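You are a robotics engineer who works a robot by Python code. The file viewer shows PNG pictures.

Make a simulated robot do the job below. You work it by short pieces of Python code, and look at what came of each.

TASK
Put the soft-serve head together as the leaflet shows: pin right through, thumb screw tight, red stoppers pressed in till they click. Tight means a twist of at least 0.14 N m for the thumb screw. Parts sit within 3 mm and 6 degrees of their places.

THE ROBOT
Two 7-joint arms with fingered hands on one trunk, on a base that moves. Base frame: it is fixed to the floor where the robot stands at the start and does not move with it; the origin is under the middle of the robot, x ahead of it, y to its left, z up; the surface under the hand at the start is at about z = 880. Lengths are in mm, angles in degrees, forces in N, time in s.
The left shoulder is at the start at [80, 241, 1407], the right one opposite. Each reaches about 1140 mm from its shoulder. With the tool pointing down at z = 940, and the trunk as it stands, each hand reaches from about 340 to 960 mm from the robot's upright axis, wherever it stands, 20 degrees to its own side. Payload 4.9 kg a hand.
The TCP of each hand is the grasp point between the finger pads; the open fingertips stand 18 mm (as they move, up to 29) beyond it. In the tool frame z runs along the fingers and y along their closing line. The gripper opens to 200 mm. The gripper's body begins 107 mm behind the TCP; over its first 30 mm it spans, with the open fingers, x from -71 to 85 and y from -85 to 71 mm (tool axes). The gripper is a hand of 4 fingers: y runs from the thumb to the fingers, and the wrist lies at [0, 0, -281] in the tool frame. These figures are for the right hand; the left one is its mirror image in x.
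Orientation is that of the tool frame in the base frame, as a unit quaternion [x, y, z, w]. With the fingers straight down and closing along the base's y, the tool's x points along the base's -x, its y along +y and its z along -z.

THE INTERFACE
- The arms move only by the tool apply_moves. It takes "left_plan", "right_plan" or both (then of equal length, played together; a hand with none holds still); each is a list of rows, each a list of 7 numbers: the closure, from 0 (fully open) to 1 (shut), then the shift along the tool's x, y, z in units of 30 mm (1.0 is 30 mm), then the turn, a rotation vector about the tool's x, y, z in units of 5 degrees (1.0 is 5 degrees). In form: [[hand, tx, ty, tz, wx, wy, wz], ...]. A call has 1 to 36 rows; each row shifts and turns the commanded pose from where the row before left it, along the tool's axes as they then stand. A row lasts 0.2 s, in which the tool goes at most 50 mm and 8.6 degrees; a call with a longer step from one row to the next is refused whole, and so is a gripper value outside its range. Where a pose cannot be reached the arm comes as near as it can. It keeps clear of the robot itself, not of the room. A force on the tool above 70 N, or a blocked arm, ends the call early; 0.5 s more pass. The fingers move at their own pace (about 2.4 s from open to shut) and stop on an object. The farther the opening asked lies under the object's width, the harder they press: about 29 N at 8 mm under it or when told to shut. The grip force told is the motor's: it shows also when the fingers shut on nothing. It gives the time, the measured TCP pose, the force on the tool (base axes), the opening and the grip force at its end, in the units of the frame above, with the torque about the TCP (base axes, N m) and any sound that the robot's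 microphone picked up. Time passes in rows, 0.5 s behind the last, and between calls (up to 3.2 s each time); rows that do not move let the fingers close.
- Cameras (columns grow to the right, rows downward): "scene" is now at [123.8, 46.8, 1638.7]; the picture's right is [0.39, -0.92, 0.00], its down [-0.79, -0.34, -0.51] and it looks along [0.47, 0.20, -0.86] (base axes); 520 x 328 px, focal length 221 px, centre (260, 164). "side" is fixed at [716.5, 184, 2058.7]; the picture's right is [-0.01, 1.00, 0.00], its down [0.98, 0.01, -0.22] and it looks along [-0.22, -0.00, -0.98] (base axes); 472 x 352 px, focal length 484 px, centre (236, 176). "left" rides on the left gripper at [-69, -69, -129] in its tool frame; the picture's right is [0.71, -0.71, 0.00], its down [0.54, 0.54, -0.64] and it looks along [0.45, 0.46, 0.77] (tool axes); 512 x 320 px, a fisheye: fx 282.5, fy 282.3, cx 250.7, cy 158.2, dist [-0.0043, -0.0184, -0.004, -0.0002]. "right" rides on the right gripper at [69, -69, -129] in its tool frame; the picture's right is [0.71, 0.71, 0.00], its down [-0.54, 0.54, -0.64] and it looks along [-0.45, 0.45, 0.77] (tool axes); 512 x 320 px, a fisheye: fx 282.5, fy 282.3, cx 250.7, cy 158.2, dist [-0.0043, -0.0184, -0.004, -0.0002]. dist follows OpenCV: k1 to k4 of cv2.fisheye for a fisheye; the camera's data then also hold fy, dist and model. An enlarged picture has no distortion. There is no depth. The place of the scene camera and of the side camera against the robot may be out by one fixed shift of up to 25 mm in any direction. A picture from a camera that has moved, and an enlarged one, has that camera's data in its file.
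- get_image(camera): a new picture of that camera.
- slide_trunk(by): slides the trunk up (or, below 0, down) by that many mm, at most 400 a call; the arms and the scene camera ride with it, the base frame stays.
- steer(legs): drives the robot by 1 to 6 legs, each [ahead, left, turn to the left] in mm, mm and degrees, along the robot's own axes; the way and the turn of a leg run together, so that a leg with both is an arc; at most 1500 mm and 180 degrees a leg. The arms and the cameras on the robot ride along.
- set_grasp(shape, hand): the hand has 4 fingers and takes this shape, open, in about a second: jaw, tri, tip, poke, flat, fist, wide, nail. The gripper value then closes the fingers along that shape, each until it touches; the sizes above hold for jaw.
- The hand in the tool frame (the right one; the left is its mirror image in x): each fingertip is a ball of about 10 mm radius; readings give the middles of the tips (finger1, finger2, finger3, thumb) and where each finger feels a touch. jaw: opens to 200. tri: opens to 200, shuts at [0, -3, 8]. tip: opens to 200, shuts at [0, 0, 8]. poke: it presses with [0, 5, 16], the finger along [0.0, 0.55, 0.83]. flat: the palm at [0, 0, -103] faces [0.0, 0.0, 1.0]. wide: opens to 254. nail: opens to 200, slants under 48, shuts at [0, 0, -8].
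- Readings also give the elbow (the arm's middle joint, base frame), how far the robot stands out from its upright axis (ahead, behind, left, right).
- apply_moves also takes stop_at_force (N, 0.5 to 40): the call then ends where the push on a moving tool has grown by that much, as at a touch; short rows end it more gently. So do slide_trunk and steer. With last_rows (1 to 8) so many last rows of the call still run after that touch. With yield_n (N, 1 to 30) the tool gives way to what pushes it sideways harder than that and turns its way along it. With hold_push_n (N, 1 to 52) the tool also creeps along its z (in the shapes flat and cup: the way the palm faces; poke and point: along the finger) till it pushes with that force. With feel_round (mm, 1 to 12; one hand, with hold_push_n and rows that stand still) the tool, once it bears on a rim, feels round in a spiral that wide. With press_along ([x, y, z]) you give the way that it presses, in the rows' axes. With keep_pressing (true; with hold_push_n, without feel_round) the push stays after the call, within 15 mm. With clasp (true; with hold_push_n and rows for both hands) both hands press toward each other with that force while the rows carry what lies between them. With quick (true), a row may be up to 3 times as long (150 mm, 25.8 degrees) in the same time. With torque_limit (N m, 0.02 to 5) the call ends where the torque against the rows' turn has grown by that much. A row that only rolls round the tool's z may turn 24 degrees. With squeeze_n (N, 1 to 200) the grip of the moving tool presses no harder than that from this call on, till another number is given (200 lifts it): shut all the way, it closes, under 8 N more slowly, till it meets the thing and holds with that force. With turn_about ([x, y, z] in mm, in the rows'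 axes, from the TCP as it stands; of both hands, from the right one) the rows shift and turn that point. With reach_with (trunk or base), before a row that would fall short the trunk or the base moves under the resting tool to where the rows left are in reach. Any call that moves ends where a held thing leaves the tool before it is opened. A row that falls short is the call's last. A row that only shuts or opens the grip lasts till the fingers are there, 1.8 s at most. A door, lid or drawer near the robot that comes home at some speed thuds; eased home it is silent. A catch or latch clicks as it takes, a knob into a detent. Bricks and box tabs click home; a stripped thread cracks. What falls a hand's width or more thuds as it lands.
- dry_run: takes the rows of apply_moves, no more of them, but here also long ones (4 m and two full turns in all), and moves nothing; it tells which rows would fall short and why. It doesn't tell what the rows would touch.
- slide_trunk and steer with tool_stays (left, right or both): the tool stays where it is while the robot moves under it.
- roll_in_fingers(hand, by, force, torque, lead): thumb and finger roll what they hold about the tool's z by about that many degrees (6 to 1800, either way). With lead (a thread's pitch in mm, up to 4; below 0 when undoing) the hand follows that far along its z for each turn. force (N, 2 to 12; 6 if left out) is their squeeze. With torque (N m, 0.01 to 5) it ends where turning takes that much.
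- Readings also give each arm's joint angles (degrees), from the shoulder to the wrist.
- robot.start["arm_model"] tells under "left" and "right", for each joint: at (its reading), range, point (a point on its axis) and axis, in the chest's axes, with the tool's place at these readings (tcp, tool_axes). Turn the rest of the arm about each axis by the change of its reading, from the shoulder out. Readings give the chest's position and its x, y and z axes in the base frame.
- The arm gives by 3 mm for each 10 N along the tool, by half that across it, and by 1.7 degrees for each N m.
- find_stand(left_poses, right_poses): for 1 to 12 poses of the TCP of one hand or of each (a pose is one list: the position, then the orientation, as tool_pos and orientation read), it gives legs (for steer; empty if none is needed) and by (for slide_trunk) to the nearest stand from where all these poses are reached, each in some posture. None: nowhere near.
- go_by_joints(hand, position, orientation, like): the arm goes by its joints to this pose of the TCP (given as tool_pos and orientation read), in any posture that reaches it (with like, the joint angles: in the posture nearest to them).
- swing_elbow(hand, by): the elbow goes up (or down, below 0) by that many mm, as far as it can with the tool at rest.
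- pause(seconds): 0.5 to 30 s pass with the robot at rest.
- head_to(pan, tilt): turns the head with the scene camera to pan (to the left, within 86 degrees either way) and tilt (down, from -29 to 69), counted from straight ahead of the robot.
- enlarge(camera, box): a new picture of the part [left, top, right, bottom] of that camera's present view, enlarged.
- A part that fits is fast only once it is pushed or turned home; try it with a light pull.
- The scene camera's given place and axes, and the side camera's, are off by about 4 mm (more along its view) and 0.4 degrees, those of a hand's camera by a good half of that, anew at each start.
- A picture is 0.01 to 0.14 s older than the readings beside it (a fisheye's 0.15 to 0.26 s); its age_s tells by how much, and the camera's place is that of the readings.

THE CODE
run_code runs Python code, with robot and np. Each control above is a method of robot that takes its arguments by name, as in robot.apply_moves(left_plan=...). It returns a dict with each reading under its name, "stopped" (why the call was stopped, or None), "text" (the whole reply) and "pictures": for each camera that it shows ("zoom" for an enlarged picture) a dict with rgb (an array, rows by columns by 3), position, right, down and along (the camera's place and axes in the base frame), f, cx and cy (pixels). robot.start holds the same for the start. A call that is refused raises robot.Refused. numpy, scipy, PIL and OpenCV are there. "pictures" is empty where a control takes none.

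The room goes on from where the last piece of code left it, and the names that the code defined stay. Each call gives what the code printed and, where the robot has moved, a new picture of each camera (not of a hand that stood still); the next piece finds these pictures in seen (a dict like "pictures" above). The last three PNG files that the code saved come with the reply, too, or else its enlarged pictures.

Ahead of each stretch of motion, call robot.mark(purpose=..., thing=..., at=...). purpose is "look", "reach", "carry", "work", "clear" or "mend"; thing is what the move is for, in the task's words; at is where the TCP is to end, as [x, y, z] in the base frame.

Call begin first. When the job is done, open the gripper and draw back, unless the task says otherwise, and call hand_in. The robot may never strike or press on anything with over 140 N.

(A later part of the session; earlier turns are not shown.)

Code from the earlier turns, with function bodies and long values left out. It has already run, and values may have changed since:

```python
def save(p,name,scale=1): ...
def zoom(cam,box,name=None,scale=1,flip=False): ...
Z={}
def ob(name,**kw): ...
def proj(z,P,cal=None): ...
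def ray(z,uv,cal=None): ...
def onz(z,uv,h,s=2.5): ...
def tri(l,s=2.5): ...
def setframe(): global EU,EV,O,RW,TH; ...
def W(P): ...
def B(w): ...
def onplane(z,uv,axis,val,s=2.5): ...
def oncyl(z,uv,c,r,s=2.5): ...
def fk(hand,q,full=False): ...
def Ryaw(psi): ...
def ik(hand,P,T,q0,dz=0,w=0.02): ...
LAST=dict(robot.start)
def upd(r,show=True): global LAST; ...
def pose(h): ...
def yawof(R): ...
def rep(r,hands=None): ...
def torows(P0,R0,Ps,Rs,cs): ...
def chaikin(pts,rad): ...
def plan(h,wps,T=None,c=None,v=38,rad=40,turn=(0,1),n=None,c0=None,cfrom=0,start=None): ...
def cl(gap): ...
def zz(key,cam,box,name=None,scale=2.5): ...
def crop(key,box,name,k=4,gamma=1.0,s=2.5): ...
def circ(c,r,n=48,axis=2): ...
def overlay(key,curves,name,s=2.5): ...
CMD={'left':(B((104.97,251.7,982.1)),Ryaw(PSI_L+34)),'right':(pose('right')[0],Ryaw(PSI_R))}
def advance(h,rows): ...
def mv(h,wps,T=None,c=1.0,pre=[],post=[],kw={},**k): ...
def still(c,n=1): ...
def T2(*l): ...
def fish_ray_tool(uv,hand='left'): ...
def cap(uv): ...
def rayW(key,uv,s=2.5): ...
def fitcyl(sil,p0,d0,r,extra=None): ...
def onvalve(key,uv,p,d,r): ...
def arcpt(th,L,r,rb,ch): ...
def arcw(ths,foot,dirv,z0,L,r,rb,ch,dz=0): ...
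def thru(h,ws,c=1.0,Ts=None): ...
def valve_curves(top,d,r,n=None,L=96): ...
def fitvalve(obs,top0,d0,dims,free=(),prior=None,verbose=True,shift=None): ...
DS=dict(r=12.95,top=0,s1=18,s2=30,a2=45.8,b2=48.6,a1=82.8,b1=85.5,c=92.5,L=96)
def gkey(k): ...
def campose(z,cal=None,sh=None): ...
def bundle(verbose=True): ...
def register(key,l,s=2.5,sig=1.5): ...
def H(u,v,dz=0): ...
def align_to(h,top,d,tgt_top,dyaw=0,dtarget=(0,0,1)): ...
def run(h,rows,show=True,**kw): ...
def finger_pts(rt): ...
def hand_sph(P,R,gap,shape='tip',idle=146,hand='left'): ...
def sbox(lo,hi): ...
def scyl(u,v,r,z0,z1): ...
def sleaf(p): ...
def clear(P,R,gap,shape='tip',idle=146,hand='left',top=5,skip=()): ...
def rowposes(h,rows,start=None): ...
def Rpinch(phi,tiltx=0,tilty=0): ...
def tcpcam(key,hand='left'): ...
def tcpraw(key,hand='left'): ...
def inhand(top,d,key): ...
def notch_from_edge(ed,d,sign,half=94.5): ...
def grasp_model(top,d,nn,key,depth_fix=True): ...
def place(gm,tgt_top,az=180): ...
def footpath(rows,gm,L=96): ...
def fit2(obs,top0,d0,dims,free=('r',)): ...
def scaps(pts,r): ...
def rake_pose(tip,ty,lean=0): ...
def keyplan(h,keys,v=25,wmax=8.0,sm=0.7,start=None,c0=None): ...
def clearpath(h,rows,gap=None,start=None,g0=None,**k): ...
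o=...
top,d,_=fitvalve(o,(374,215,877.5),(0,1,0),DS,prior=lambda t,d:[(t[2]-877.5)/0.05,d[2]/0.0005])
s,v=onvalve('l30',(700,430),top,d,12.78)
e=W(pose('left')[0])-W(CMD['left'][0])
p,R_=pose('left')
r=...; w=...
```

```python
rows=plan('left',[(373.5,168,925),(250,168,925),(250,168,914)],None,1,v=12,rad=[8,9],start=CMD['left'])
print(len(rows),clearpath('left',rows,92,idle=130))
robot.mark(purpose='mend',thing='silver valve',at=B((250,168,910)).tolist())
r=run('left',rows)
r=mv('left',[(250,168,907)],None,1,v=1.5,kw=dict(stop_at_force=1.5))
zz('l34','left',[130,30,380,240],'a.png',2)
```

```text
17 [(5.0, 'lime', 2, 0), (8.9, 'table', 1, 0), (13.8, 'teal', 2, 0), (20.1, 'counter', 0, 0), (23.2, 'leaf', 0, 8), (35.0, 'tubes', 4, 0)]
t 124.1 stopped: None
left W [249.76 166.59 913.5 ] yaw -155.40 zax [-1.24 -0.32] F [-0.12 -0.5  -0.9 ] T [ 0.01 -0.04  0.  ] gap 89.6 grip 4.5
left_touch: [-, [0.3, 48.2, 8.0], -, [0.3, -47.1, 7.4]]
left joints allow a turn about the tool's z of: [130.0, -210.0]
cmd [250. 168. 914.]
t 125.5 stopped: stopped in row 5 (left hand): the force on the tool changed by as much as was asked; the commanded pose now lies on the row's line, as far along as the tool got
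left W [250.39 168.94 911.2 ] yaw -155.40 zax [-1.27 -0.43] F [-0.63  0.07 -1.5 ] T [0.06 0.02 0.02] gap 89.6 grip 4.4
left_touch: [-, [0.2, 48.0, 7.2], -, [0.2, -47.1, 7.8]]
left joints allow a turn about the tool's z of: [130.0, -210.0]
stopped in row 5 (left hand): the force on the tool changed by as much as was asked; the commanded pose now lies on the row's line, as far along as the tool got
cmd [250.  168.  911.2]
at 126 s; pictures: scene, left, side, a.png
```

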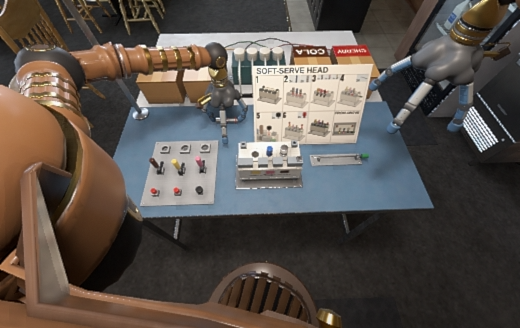

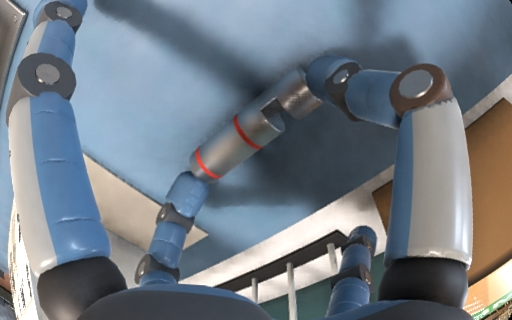

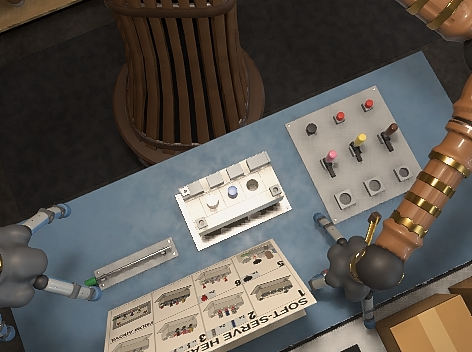

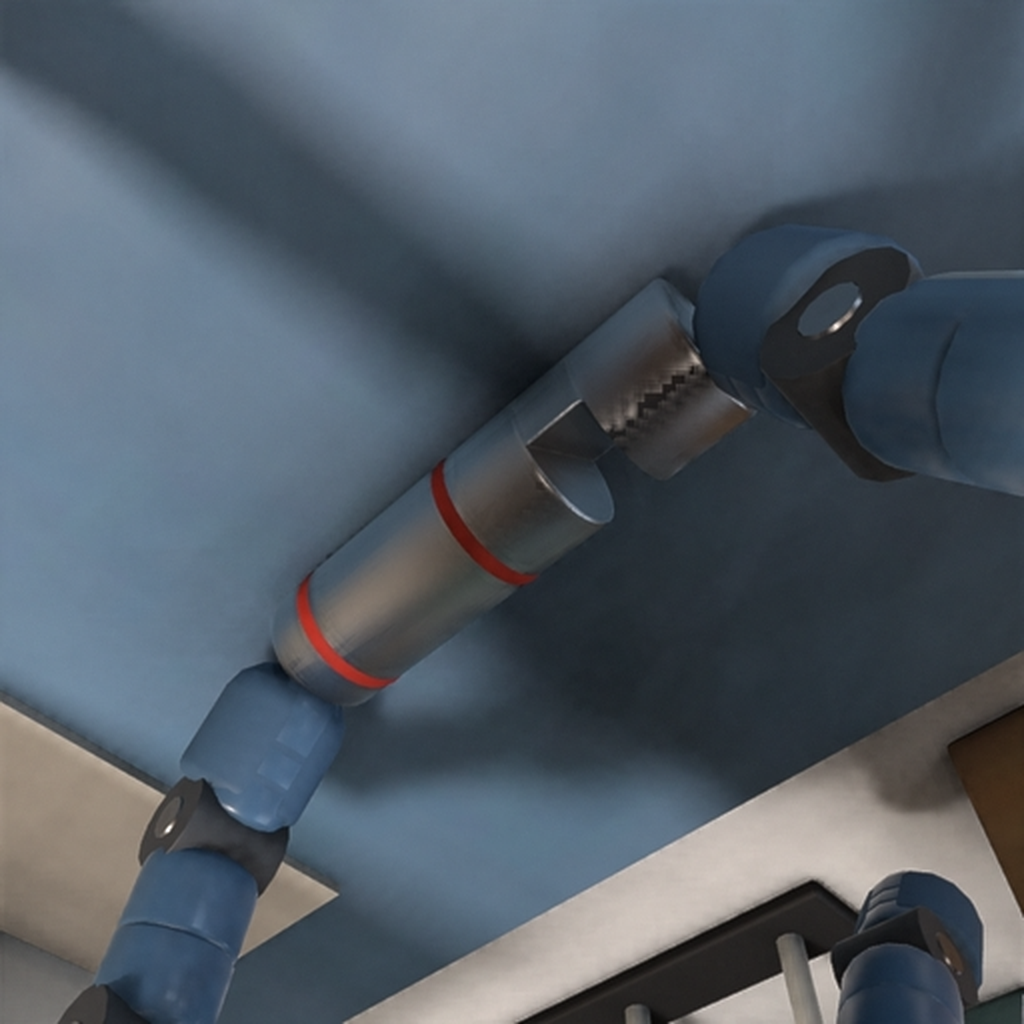

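```python
import inspect
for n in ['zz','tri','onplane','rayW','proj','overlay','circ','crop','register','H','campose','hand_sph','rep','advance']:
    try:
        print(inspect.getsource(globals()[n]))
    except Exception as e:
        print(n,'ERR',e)
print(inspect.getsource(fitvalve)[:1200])
from PIL import Image
for c in ['scene','side','left']:
    r=robot.get_image(camera=c)
    im=r['pictures'][c]['rgb']
    Image.fromarray(im).resize((im.shape[1]*2,im.shape[0]*2),Image.LANCZOS).save(f'now_{c}.png')
print(r['text'])
```

```text
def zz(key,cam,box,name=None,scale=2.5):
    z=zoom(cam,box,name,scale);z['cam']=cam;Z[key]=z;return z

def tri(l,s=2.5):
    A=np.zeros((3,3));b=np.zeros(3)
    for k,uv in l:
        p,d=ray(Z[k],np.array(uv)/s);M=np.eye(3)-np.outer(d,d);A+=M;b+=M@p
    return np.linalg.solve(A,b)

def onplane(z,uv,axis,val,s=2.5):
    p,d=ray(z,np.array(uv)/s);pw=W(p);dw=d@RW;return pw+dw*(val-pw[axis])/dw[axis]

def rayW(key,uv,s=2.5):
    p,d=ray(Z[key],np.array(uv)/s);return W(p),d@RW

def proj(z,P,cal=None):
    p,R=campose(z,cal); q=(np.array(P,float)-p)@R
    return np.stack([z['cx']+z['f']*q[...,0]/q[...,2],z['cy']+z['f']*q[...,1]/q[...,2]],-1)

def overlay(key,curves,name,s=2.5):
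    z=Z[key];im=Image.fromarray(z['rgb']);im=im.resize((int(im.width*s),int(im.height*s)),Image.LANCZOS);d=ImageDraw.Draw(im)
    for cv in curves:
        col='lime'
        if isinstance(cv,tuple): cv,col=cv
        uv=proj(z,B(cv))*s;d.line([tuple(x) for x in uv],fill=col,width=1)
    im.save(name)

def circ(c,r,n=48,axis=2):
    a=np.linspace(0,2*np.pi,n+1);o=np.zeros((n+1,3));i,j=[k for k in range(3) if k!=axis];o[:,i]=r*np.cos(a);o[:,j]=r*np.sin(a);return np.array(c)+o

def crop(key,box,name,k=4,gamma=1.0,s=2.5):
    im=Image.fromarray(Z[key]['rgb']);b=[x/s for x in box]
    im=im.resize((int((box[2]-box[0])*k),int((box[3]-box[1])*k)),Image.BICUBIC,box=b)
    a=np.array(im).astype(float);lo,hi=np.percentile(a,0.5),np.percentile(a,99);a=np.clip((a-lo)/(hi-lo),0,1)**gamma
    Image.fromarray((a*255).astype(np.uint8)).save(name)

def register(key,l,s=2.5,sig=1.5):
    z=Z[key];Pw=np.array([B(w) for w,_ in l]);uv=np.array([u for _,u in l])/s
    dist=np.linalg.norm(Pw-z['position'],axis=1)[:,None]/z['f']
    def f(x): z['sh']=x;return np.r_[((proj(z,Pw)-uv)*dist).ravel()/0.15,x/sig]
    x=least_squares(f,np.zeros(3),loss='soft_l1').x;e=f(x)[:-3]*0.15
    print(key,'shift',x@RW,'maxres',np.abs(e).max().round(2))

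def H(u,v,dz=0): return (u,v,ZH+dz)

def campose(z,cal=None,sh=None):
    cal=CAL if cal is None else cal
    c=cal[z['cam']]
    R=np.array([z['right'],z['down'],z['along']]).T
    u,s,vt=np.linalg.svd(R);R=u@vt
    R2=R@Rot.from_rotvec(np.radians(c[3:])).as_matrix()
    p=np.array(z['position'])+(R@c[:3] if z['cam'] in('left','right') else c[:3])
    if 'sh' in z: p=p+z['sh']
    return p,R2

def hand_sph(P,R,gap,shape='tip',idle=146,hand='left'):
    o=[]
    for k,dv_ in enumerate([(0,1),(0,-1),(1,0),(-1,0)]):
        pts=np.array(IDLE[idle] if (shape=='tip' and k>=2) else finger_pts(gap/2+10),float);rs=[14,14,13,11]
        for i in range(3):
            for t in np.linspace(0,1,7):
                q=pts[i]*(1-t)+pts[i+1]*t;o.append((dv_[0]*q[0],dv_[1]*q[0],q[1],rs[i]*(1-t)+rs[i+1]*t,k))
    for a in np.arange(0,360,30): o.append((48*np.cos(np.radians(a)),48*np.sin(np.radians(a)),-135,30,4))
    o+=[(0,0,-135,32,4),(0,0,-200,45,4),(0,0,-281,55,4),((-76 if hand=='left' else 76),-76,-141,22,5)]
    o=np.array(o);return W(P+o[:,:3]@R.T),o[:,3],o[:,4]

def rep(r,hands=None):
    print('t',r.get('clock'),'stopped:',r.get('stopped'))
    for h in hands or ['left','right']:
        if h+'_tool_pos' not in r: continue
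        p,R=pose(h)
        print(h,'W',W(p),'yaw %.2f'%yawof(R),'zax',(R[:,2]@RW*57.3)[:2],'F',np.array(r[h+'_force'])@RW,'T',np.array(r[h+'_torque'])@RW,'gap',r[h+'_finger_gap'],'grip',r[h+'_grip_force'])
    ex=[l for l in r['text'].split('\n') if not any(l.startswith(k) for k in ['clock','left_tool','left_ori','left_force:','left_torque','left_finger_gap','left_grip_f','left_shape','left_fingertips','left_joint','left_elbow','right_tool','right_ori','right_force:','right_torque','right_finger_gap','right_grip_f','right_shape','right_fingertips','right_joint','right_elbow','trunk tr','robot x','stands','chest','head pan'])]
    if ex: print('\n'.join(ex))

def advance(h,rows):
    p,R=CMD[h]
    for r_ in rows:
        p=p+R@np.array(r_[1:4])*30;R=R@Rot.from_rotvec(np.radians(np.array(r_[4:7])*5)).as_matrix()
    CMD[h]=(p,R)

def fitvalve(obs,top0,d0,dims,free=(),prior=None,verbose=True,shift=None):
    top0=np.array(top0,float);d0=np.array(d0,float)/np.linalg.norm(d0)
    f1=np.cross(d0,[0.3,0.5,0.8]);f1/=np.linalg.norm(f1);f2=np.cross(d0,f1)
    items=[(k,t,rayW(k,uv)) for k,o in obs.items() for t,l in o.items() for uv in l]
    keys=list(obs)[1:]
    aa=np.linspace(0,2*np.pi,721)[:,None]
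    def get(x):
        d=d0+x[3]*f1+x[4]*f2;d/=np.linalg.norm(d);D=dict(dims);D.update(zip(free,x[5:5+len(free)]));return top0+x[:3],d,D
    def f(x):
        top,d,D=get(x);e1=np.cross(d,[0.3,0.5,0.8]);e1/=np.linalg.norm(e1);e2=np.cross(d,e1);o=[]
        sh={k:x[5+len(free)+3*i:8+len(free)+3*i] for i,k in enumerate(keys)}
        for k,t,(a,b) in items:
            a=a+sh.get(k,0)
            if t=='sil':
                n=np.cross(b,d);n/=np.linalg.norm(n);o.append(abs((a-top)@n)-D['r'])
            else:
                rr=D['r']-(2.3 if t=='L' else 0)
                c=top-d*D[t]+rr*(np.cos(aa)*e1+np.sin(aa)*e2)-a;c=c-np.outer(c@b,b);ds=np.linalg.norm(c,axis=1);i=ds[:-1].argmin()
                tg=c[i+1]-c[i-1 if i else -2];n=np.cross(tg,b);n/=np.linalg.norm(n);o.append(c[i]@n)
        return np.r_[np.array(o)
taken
at 126 s; pictures: now_scene.png, now_side.png, now_left.png
```

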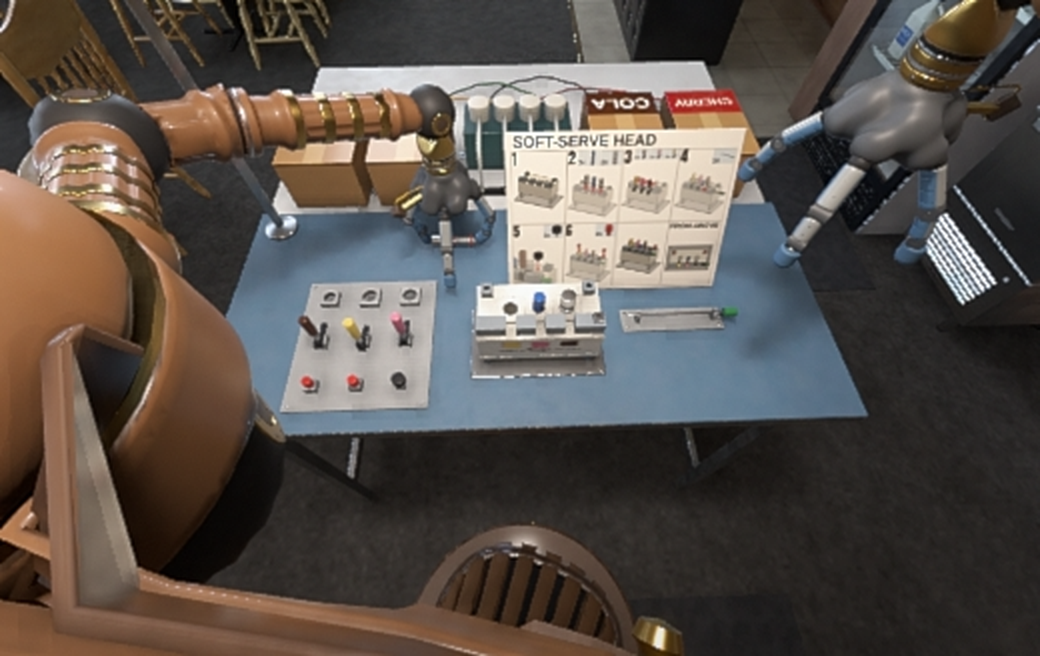

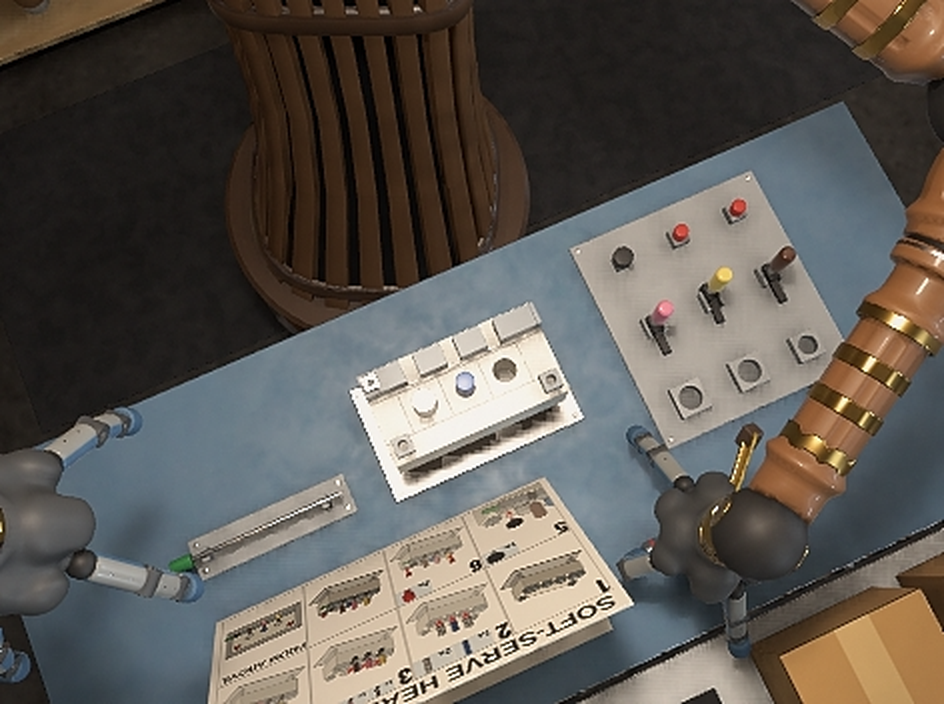

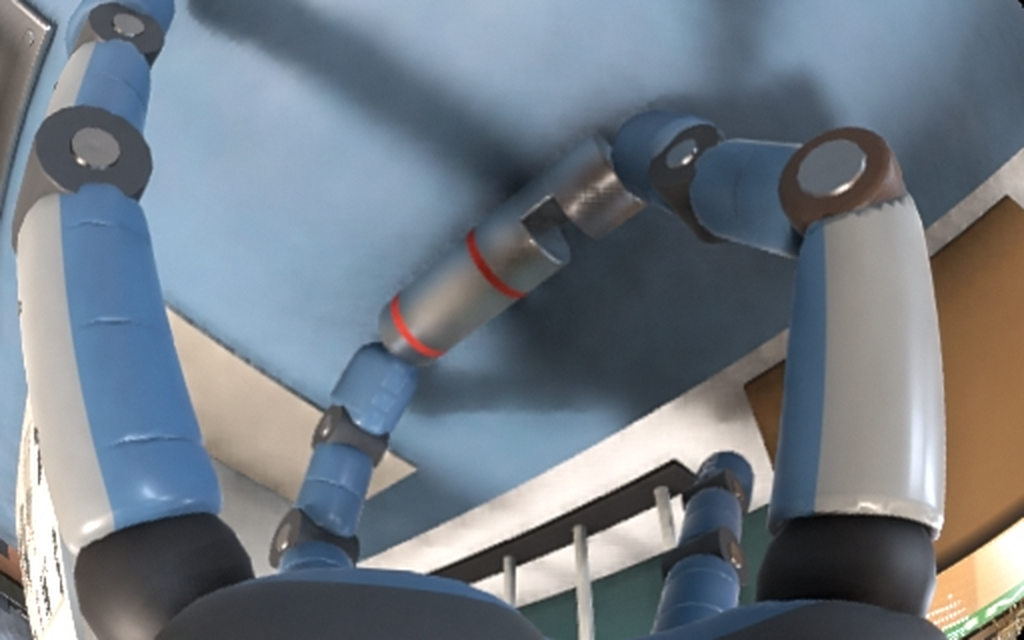

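```python
print(W(CMD['left'][0]),LAST['left_finger_gap'],LAST['left_force'])
keys=[((250,172,945),Rpinch(-90,0,-1),cl(114)),((246,200,950),Rpinch(-45),cl(70)),((243,205,940),Rpinch(0),cl(70))]
rows=still(cl(114),2)+keyplan('left',keys,v=22)
print(len(rows))
print(clearpath('left',rows))
print(clear(B((243,205,904)),Rpinch(0),50))
print(robot.dry_run(left_plan=rows)['text'])
for r_,(p,R) in zip(rows,rowposes('left',rows)): print(round(200*(1-r_[0])),W(p),round(yawof(R),1))
```

```text
[250.  168.  911.2] 89.6 [-0.6, -0.2, -1.5]
18
[(-8.3, 'lime', 2, 5), (-2.1, 'leaf', 3, 16), (9.2, 'table', 0, 0), (41.4, 'plate', 3, 0), (45.7, 'counter', 2, 0), (56.7, 'skR', 3, 0)]
[(-2.0, 'leaf', 3), (2.0, 'table', 0), (47.6, 'plate', 1), (62.2, 'skR', 1), (67.3, 'lime', 0)]
every row is in reach
left fingertips at the last pose, as now bent (base frame): [[709.0, 357.0, 940.0], [707.0, 496.0, 931.0], [602.0, 593.0, 940.0], [606.0, 450.0, 931.0]]
114 [250.  168.  911.2] -155.5
114 [250.  168.  911.2] -155.5
114 [250.   168.43 914.8 ] -155.5
114 [249.97 170.   926.6 ] -155.2
70 [249.77 173.   940.12] -152.9
70 [249.25 177.22 945.48] -147.0
70 [248.58 181.92 946.76] -139.6
70 [247.9  186.67 947.62] -131.9
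70 [247.23 191.42 948.46] -124.3
70 [246.56 195.93 949.18] -116.7
70 [245.94 199.34 949.15] -109.1
70 [245.4  200.94 947.95] -101.5
70 [244.89 201.85 946.29] -93.8
70 [244.38 202.7  944.6 ] -86.2
70 [243.87 203.55 942.91] -78.6
70 [243.39 204.34 941.31] -71.4
70 [243.09 204.85 940.29] -66.8
70 [243. 205. 940.] -65.5
at 126 s; pictures: scene, side
```

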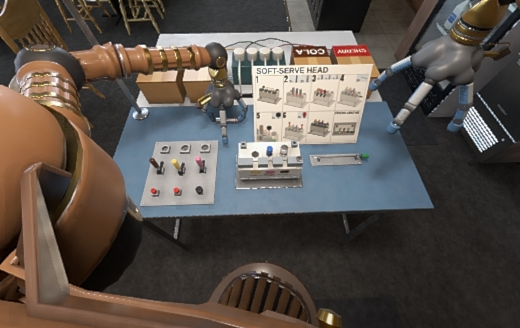

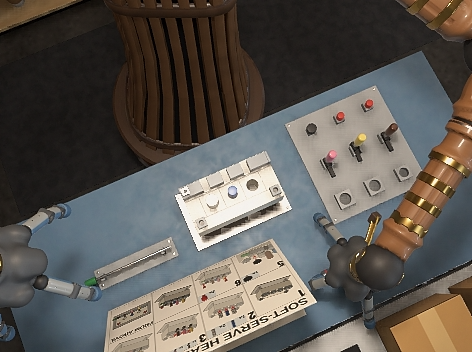

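```python
res=[]
for u in range(215,256,5):
    for v in range(168,215,5):
        st=(B((u,v,911.2)),Rpinch(-90,0,-1))
        keys=[((u,v+2,945),Rpinch(-90,0,-1),cl(114)),((u-4,v+30,952),Rpinch(-45),cl(70)),((u-7,v+37,940),Rpinch(0),cl(70))]
        rows=still(cl(114),2)+keyplan('left',keys,v=22,start=st)
        c1=[x for x in clearpath('left',rows,start=st) if x[1]!='table'][:2]
        c2=[x for x in clear(B((u-10,v+37,904)),Rpinch(0),50) if x[1]!='table'][:1]
        res.append((min(c1[0][0],c2[0][0]),u,v,c1,c2))
res.sort(reverse=True)
for x in res[:8]: print(x)
for x in res:
    if x[1] in(230,235) and x[2] in (183,188): print(x)
zz('lf','side',[270,200,400,340],'lf.png')
```

```text
(18.0, 220, 213, [(19.3, 'lime', 2, 0), (21.8, 'skR', 3, 0)], [(18.0, 'plate', 1)])
(18.0, 220, 208, [(19.3, 'lime', 2, 0), (24.8, 'skR', 3, 0)], [(18.0, 'plate', 1)])
(18.0, 220, 203, [(19.3, 'lime', 2, 0), (27.9, 'plate', 3, 0)], [(18.0, 'plate', 1)])
(18.0, 220, 198, [(19.3, 'lime', 2, 0), (27.8, 'leaf', 3, 16)], [(18.0, 'plate', 1)])
(18.0, 220, 193, [(19.3, 'lime', 2, 0), (22.8, 'leaf', 3, 16)], [(18.0, 'plate', 1)])
(17.8, 220, 188, [(17.8, 'leaf', 3, 16), (19.3, 'lime', 2, 0)], [(18.0, 'leaf', 3)])
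(14.3, 225, 213, [(14.3, 'lime', 2, 0), (20.3, 'skR', 3, 0)], [(22.5, 'plate', 1)])
(14.3, 225, 208, [(14.3, 'lime', 2, 0), (23.5, 'skR', 3, 0)], [(22.5, 'plate', 1)])
(9.4, 230, 183, [(9.4, 'lime', 2, 3), (12.8, 'leaf', 3, 16)], [(13.0, 'leaf', 3)])
(9.3, 230, 188, [(9.3, 'lime', 2, 0), (17.8, 'leaf', 3, 16)], [(18.0, 'leaf', 3)])
(4.5, 235, 183, [(4.5, 'lime', 2, 3), (12.8, 'leaf', 3, 16)], [(13.0, 'leaf', 3)])
(4.3, 235, 188, [(4.3, 'lime', 2, 0), (17.8, 'leaf', 3, 16)], [(18.0, 'leaf', 3)])
at 126 s; pictures: lf.png
```

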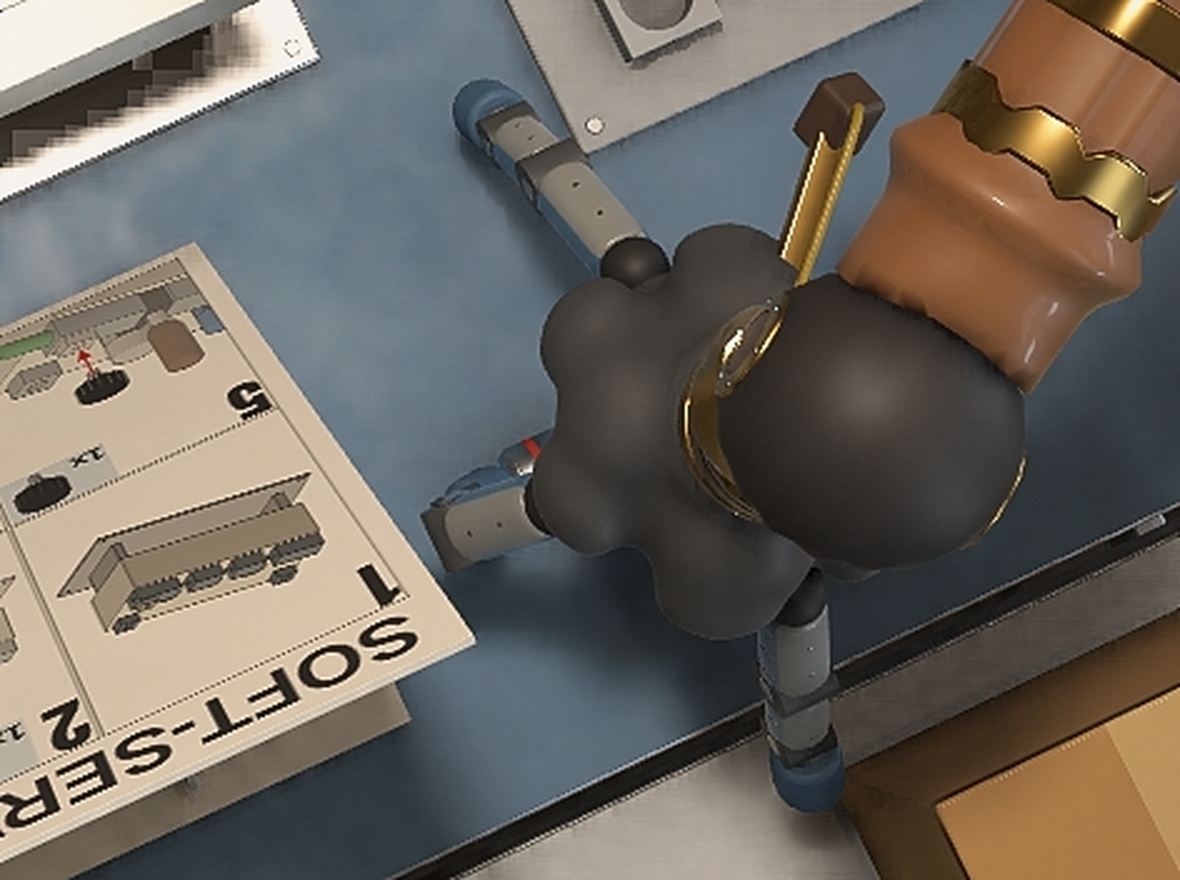

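```python
robot.mark(purpose='mend',thing='silver valve (lay it where the head can be pinched)',at=[float(x) for x in B((228,186,910.5))])
rows=thru('left',[(247,170.5,914),(239,177,916),(231,183.5,914),(228,186,912),(228,186,910.7)],c=1.0)+still(1.0,3)
r=run('left',rows)
zz('s2d','left',[150,30,380,210],'s2d.png')
```

```text
t 127.2 stopped: None
left W [230.24 185.48 911.4 ] yaw -155.40 zax [-1.1  -0.23] F [0.58 0.07 0.5 ] T [-0.   -0.03  0.02] gap 89.5 grip 3.8
left_mean force: [0.25, 0.18, -1.32]
left_touch: [-, [0.0, 48.6, 7.7], -, [0.8, -46.9, 7.8]]
right_mean force: [0.06, 0.12, -0.17]
left joints allow a turn about the tool's z of: [130.0, -230.0]
cmd [228.  186.  910.7]
at 127 s; pictures: scene, left, side, s2d.png
```

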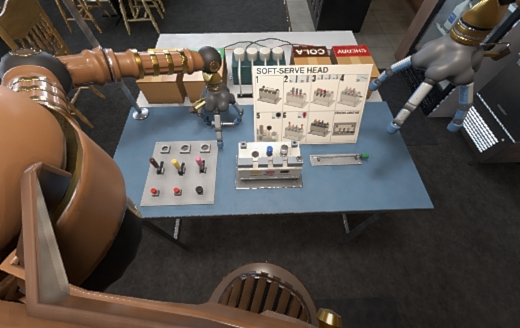

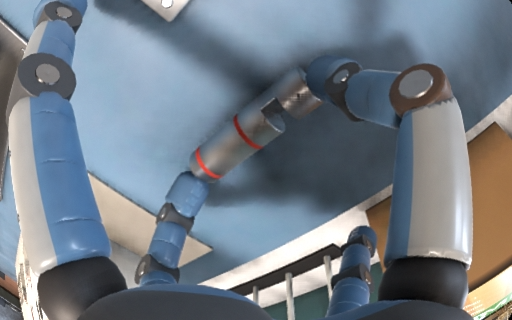

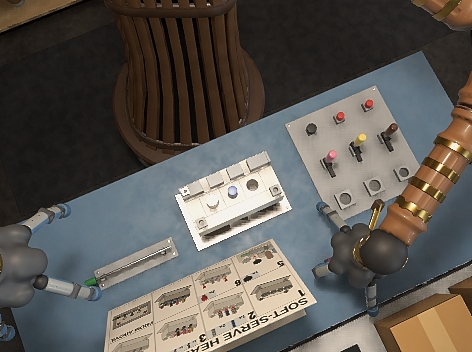

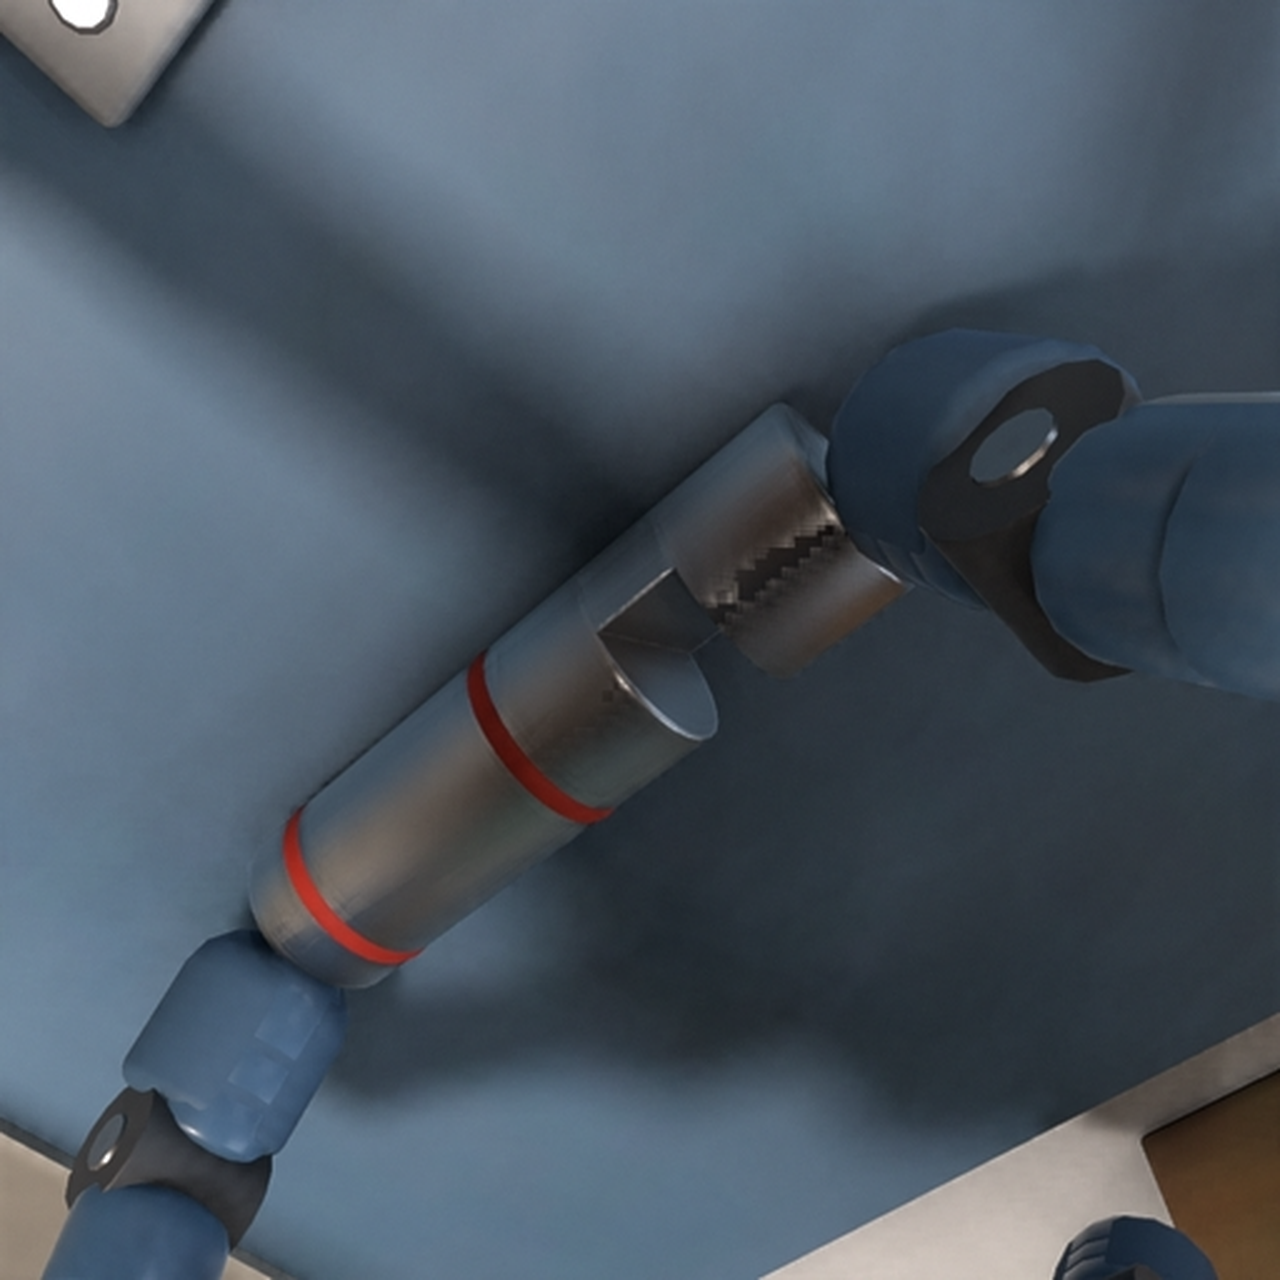

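```python
rows=thru('left',[(228,186,910.7-0.8*i) for i in range(1,8)],c=1.0)
r=run('left',rows,stop_at_force=1.2)
```

```text
t 128.1 stopped: stopped in row 2 (left hand): the force on the tool changed by as much as was asked; the commanded pose now lies on the row's line, as far along as the tool got
left W [227.37 186.9  911.7 ] yaw -155.40 zax [-1.24 -0.32] F [-0.09  0.04 -1.9 ] T [-0.01 -0.   -0.03] gap 89.5 grip 4.4
left_touch: [-, [0.2, 47.8, 8.0], -, [0.6, -46.6, 8.6]]
left joints allow a turn about the tool's z of: [130.0, -230.0]
stopped in row 2 (left hand): the force on the tool changed by as much as was asked; the commanded pose now lies on the row's line, as far along as the tool got
cmd [228.  186.  911.7]
at 128 s; pictures: scene, side
```

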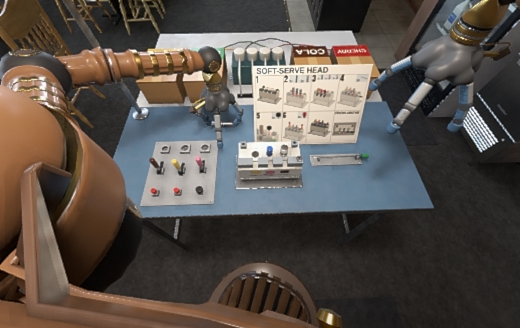

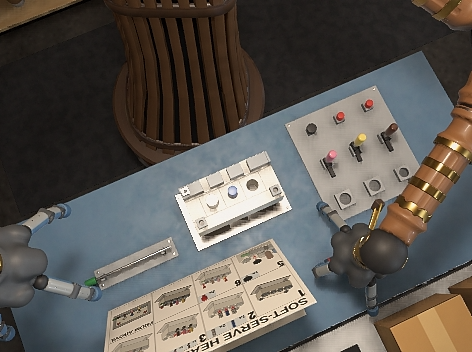

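```python
obs={'s2d':{'sil':[(330,785),(400,724),(530,616),(620,540),(720,453),(470,912),(540,858),(660,772),(830,646),(880,608)],
 'a2':[(484,655),(483,690),(507,735),(545,778),(590,806)],
 'b2':[(470,667),(470,705),(495,752),(535,795),(580,822)],
 'a1':[(300,812),(300,850),(325,900),(365,938),(405,952)],
 'b1':[(286,826),(286,865),(312,914),(352,951),(392,964)]}}
top,d,D=fit2(obs,(228,234,900),(0,1,0),DS,free=())
inhand(top,d,'s2d');print(tcpcam('s2d'),tcpraw('s2d'))
overlay('s2d',valve_curves(top,d,DS['r']),'o.png')
```

```text
rms 0.15 top [228.68 231.28 893.94] bottom [226.55 135.31 894.62] {}
elev -0.4 bottom [226.55 135.31 894.62] depth 45.5 off(tool) [-1.23 -0.04 -9.32] d(tool) [  1.37 -57.28   0.06]
[226.82 185.88 911.61] [228.31 186.54 910.82]
at 128 s; pictures: o.png
```

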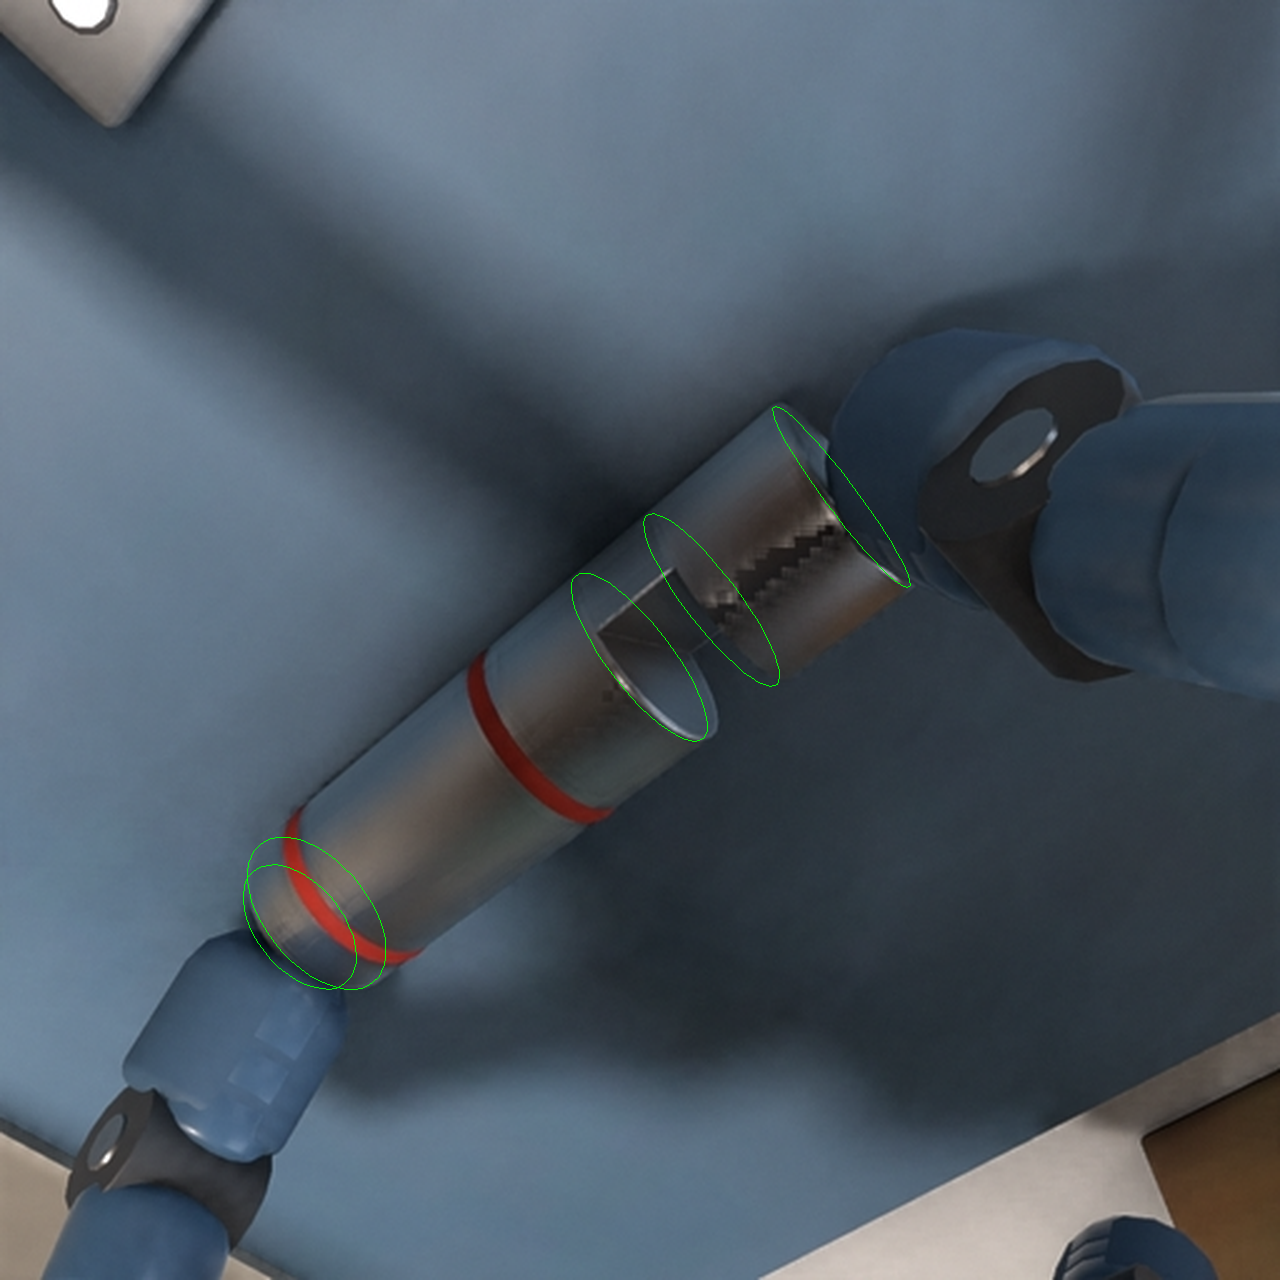

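```python
u,v=228,186
robot.mark(purpose='mend',thing='silver valve (regrip at its head)',at=[float(x) for x in B((u-7,v+35,935))])
pre=thru('left',[(u,v,910.2)],c=1.0)
st=rowposes('left',pre)[-1]
keys=[((u,v+2,945),Rpinch(-90,0,-1),cl(114)),((u-4,v+30,950),Rpinch(-45),cl(64)),((u-7,v+35,935),Rpinch(0),cl(64))]
rows=pre+still(cl(114),2)+keyplan('left',keys,v=22,start=st)
# keep the fingers wide till they are well above the valve
for i,(p,R) in enumerate(rowposes('left',rows)):
    if i>0 and i<8: rows[i][0]=cl(114)
print(clearpath('left',rows))
r=run('left',rows)
zz('s2e','left',[130,30,370,230],'s2e.png')
```

```text
[(8.2, 'table', 0, 0), (11.3, 'lime', 2, 0), (13.9, 'leaf', 3, 17), (30.6, 'plate', 3, 0), (40.0, 'skR', 3, 0), (44.7, 'counter', 2, 0)]
t 133.4 stopped: None
left W [222.37 221.27 933.8 ] yaw -65.50 zax [-0.23 -0.28] F [-0.15  0.4  -0.9 ] T [-0.04 -0.01  0.01] gap 64.5 grip 0.0
left joints allow a turn about the tool's z of: [220.0, -140.0]
cmd [221. 221. 935.]
at 133 s; pictures: scene, left, side, s2e.png
```

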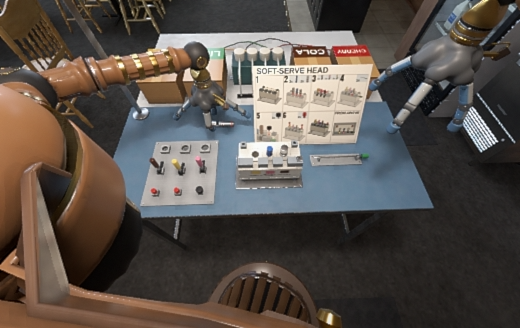

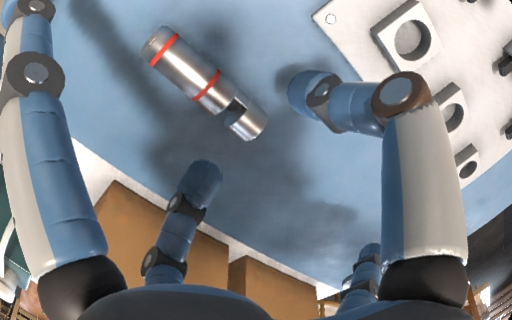

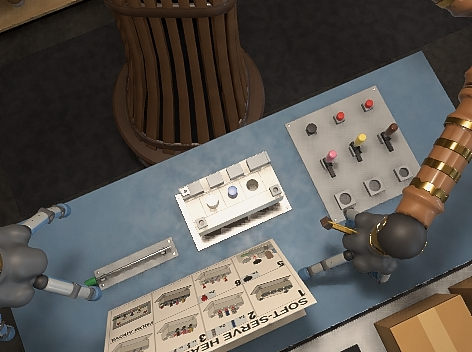

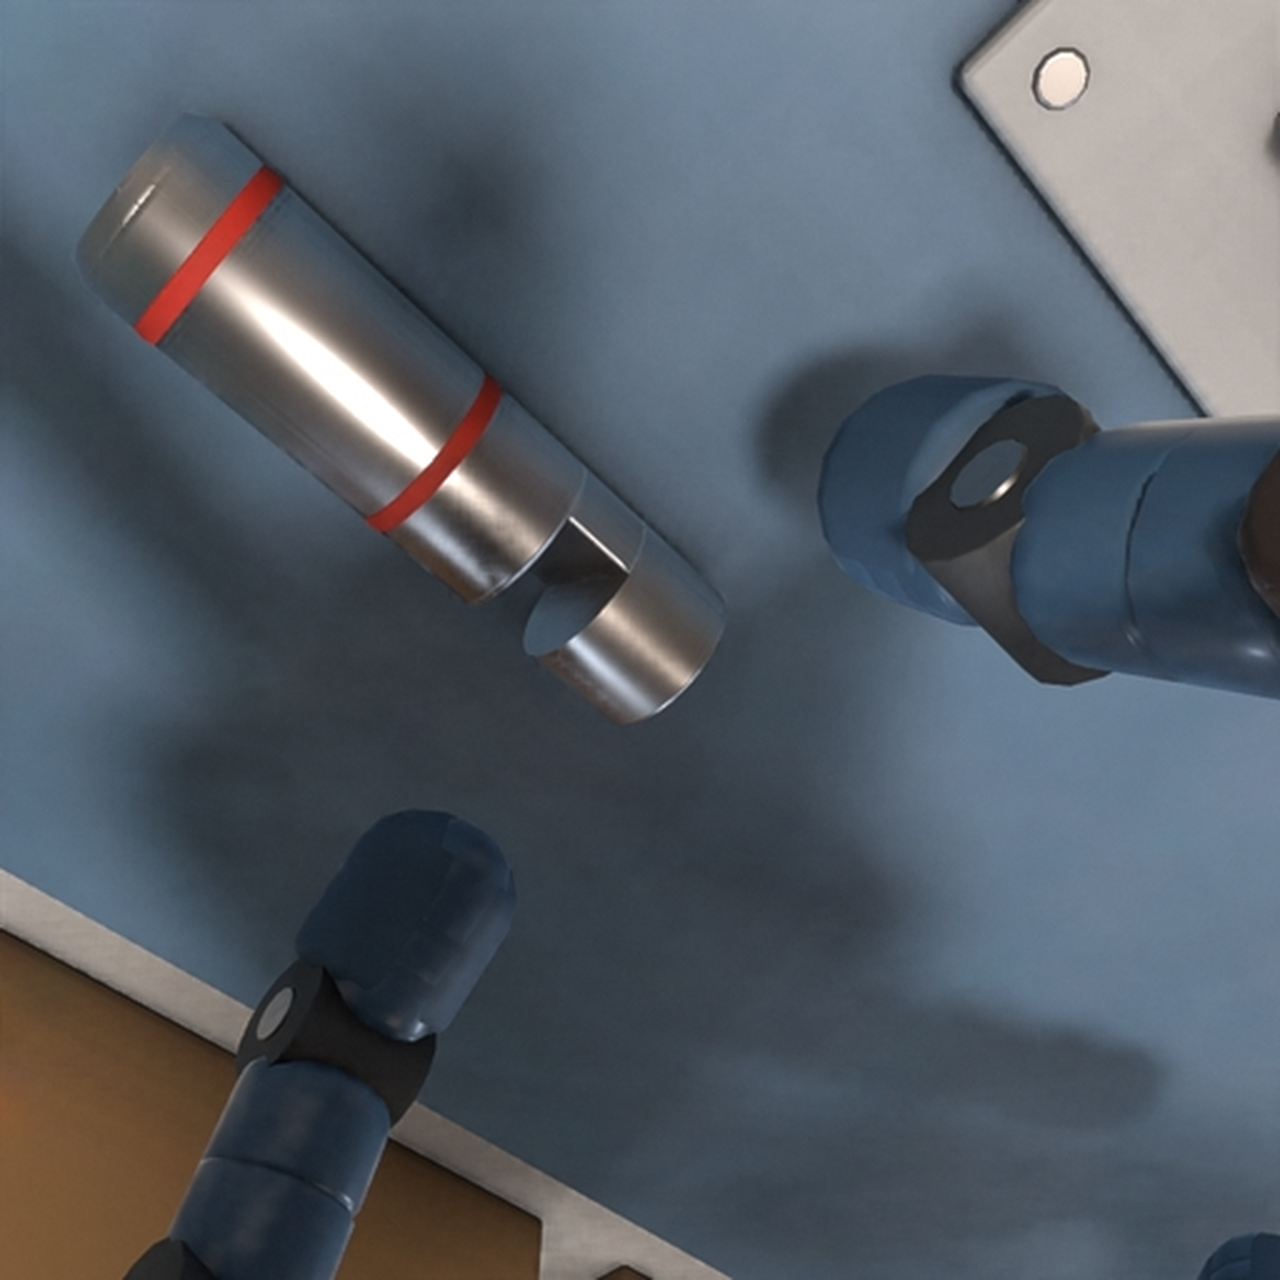

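```python
obs={'s2e':{'sil':[(240,139),(330,226),(420,312),(540,428),(680,563),(110,306),(220,398),(320,481),(430,571),(580,691)],
 'a2':[(503,390),(488,425),(455,471),(420,506),(386,533)],
 'b2':[(487,376),(470,413),(440,455),(405,490),(368,519)],
 'a1':[(283,183),(245,231),(205,281),(156,344)],
 'b1':[(265,166),(228,212),(188,261),(137,326)],
 'top':[(723,625),(706,664),(675,699),(640,720)],
 's1':[(630,573),(603,612),(570,643)]}}
top,d,D=fit2(obs,(228,234,896),(0,1,0),DS,free=())
tc=tcpcam('s2e');print('tcpcam',tc,'d',d)
for uv in [(571,518),(629,571)]:
    s_,ed=onvalve('s2e',uv,top,d,DS['r']);print(s_,ed, notch_from_edge(ed,d,1),notch_from_edge(ed,d,-1))
overlay('s2e',valve_curves(top,d,DS['r']),'o.png')
```

```text
rms 0.19 top [231.24 231.56 895.68] bottom [228.44 135.61 897.21] {}
tcpcam [223.25 219.34 935.05] d [ 0.03  1.   -0.02]
-29.416281733819787 [-9.94  0.42  8.02] [ 0.69 -0.01  0.73] [-0.56  0.   -0.83]
-18.044345168026712 [-9.96  0.42  8.  ] [ 0.69 -0.01  0.73] [-0.56  0.   -0.83]
at 133 s; pictures: o.png
```

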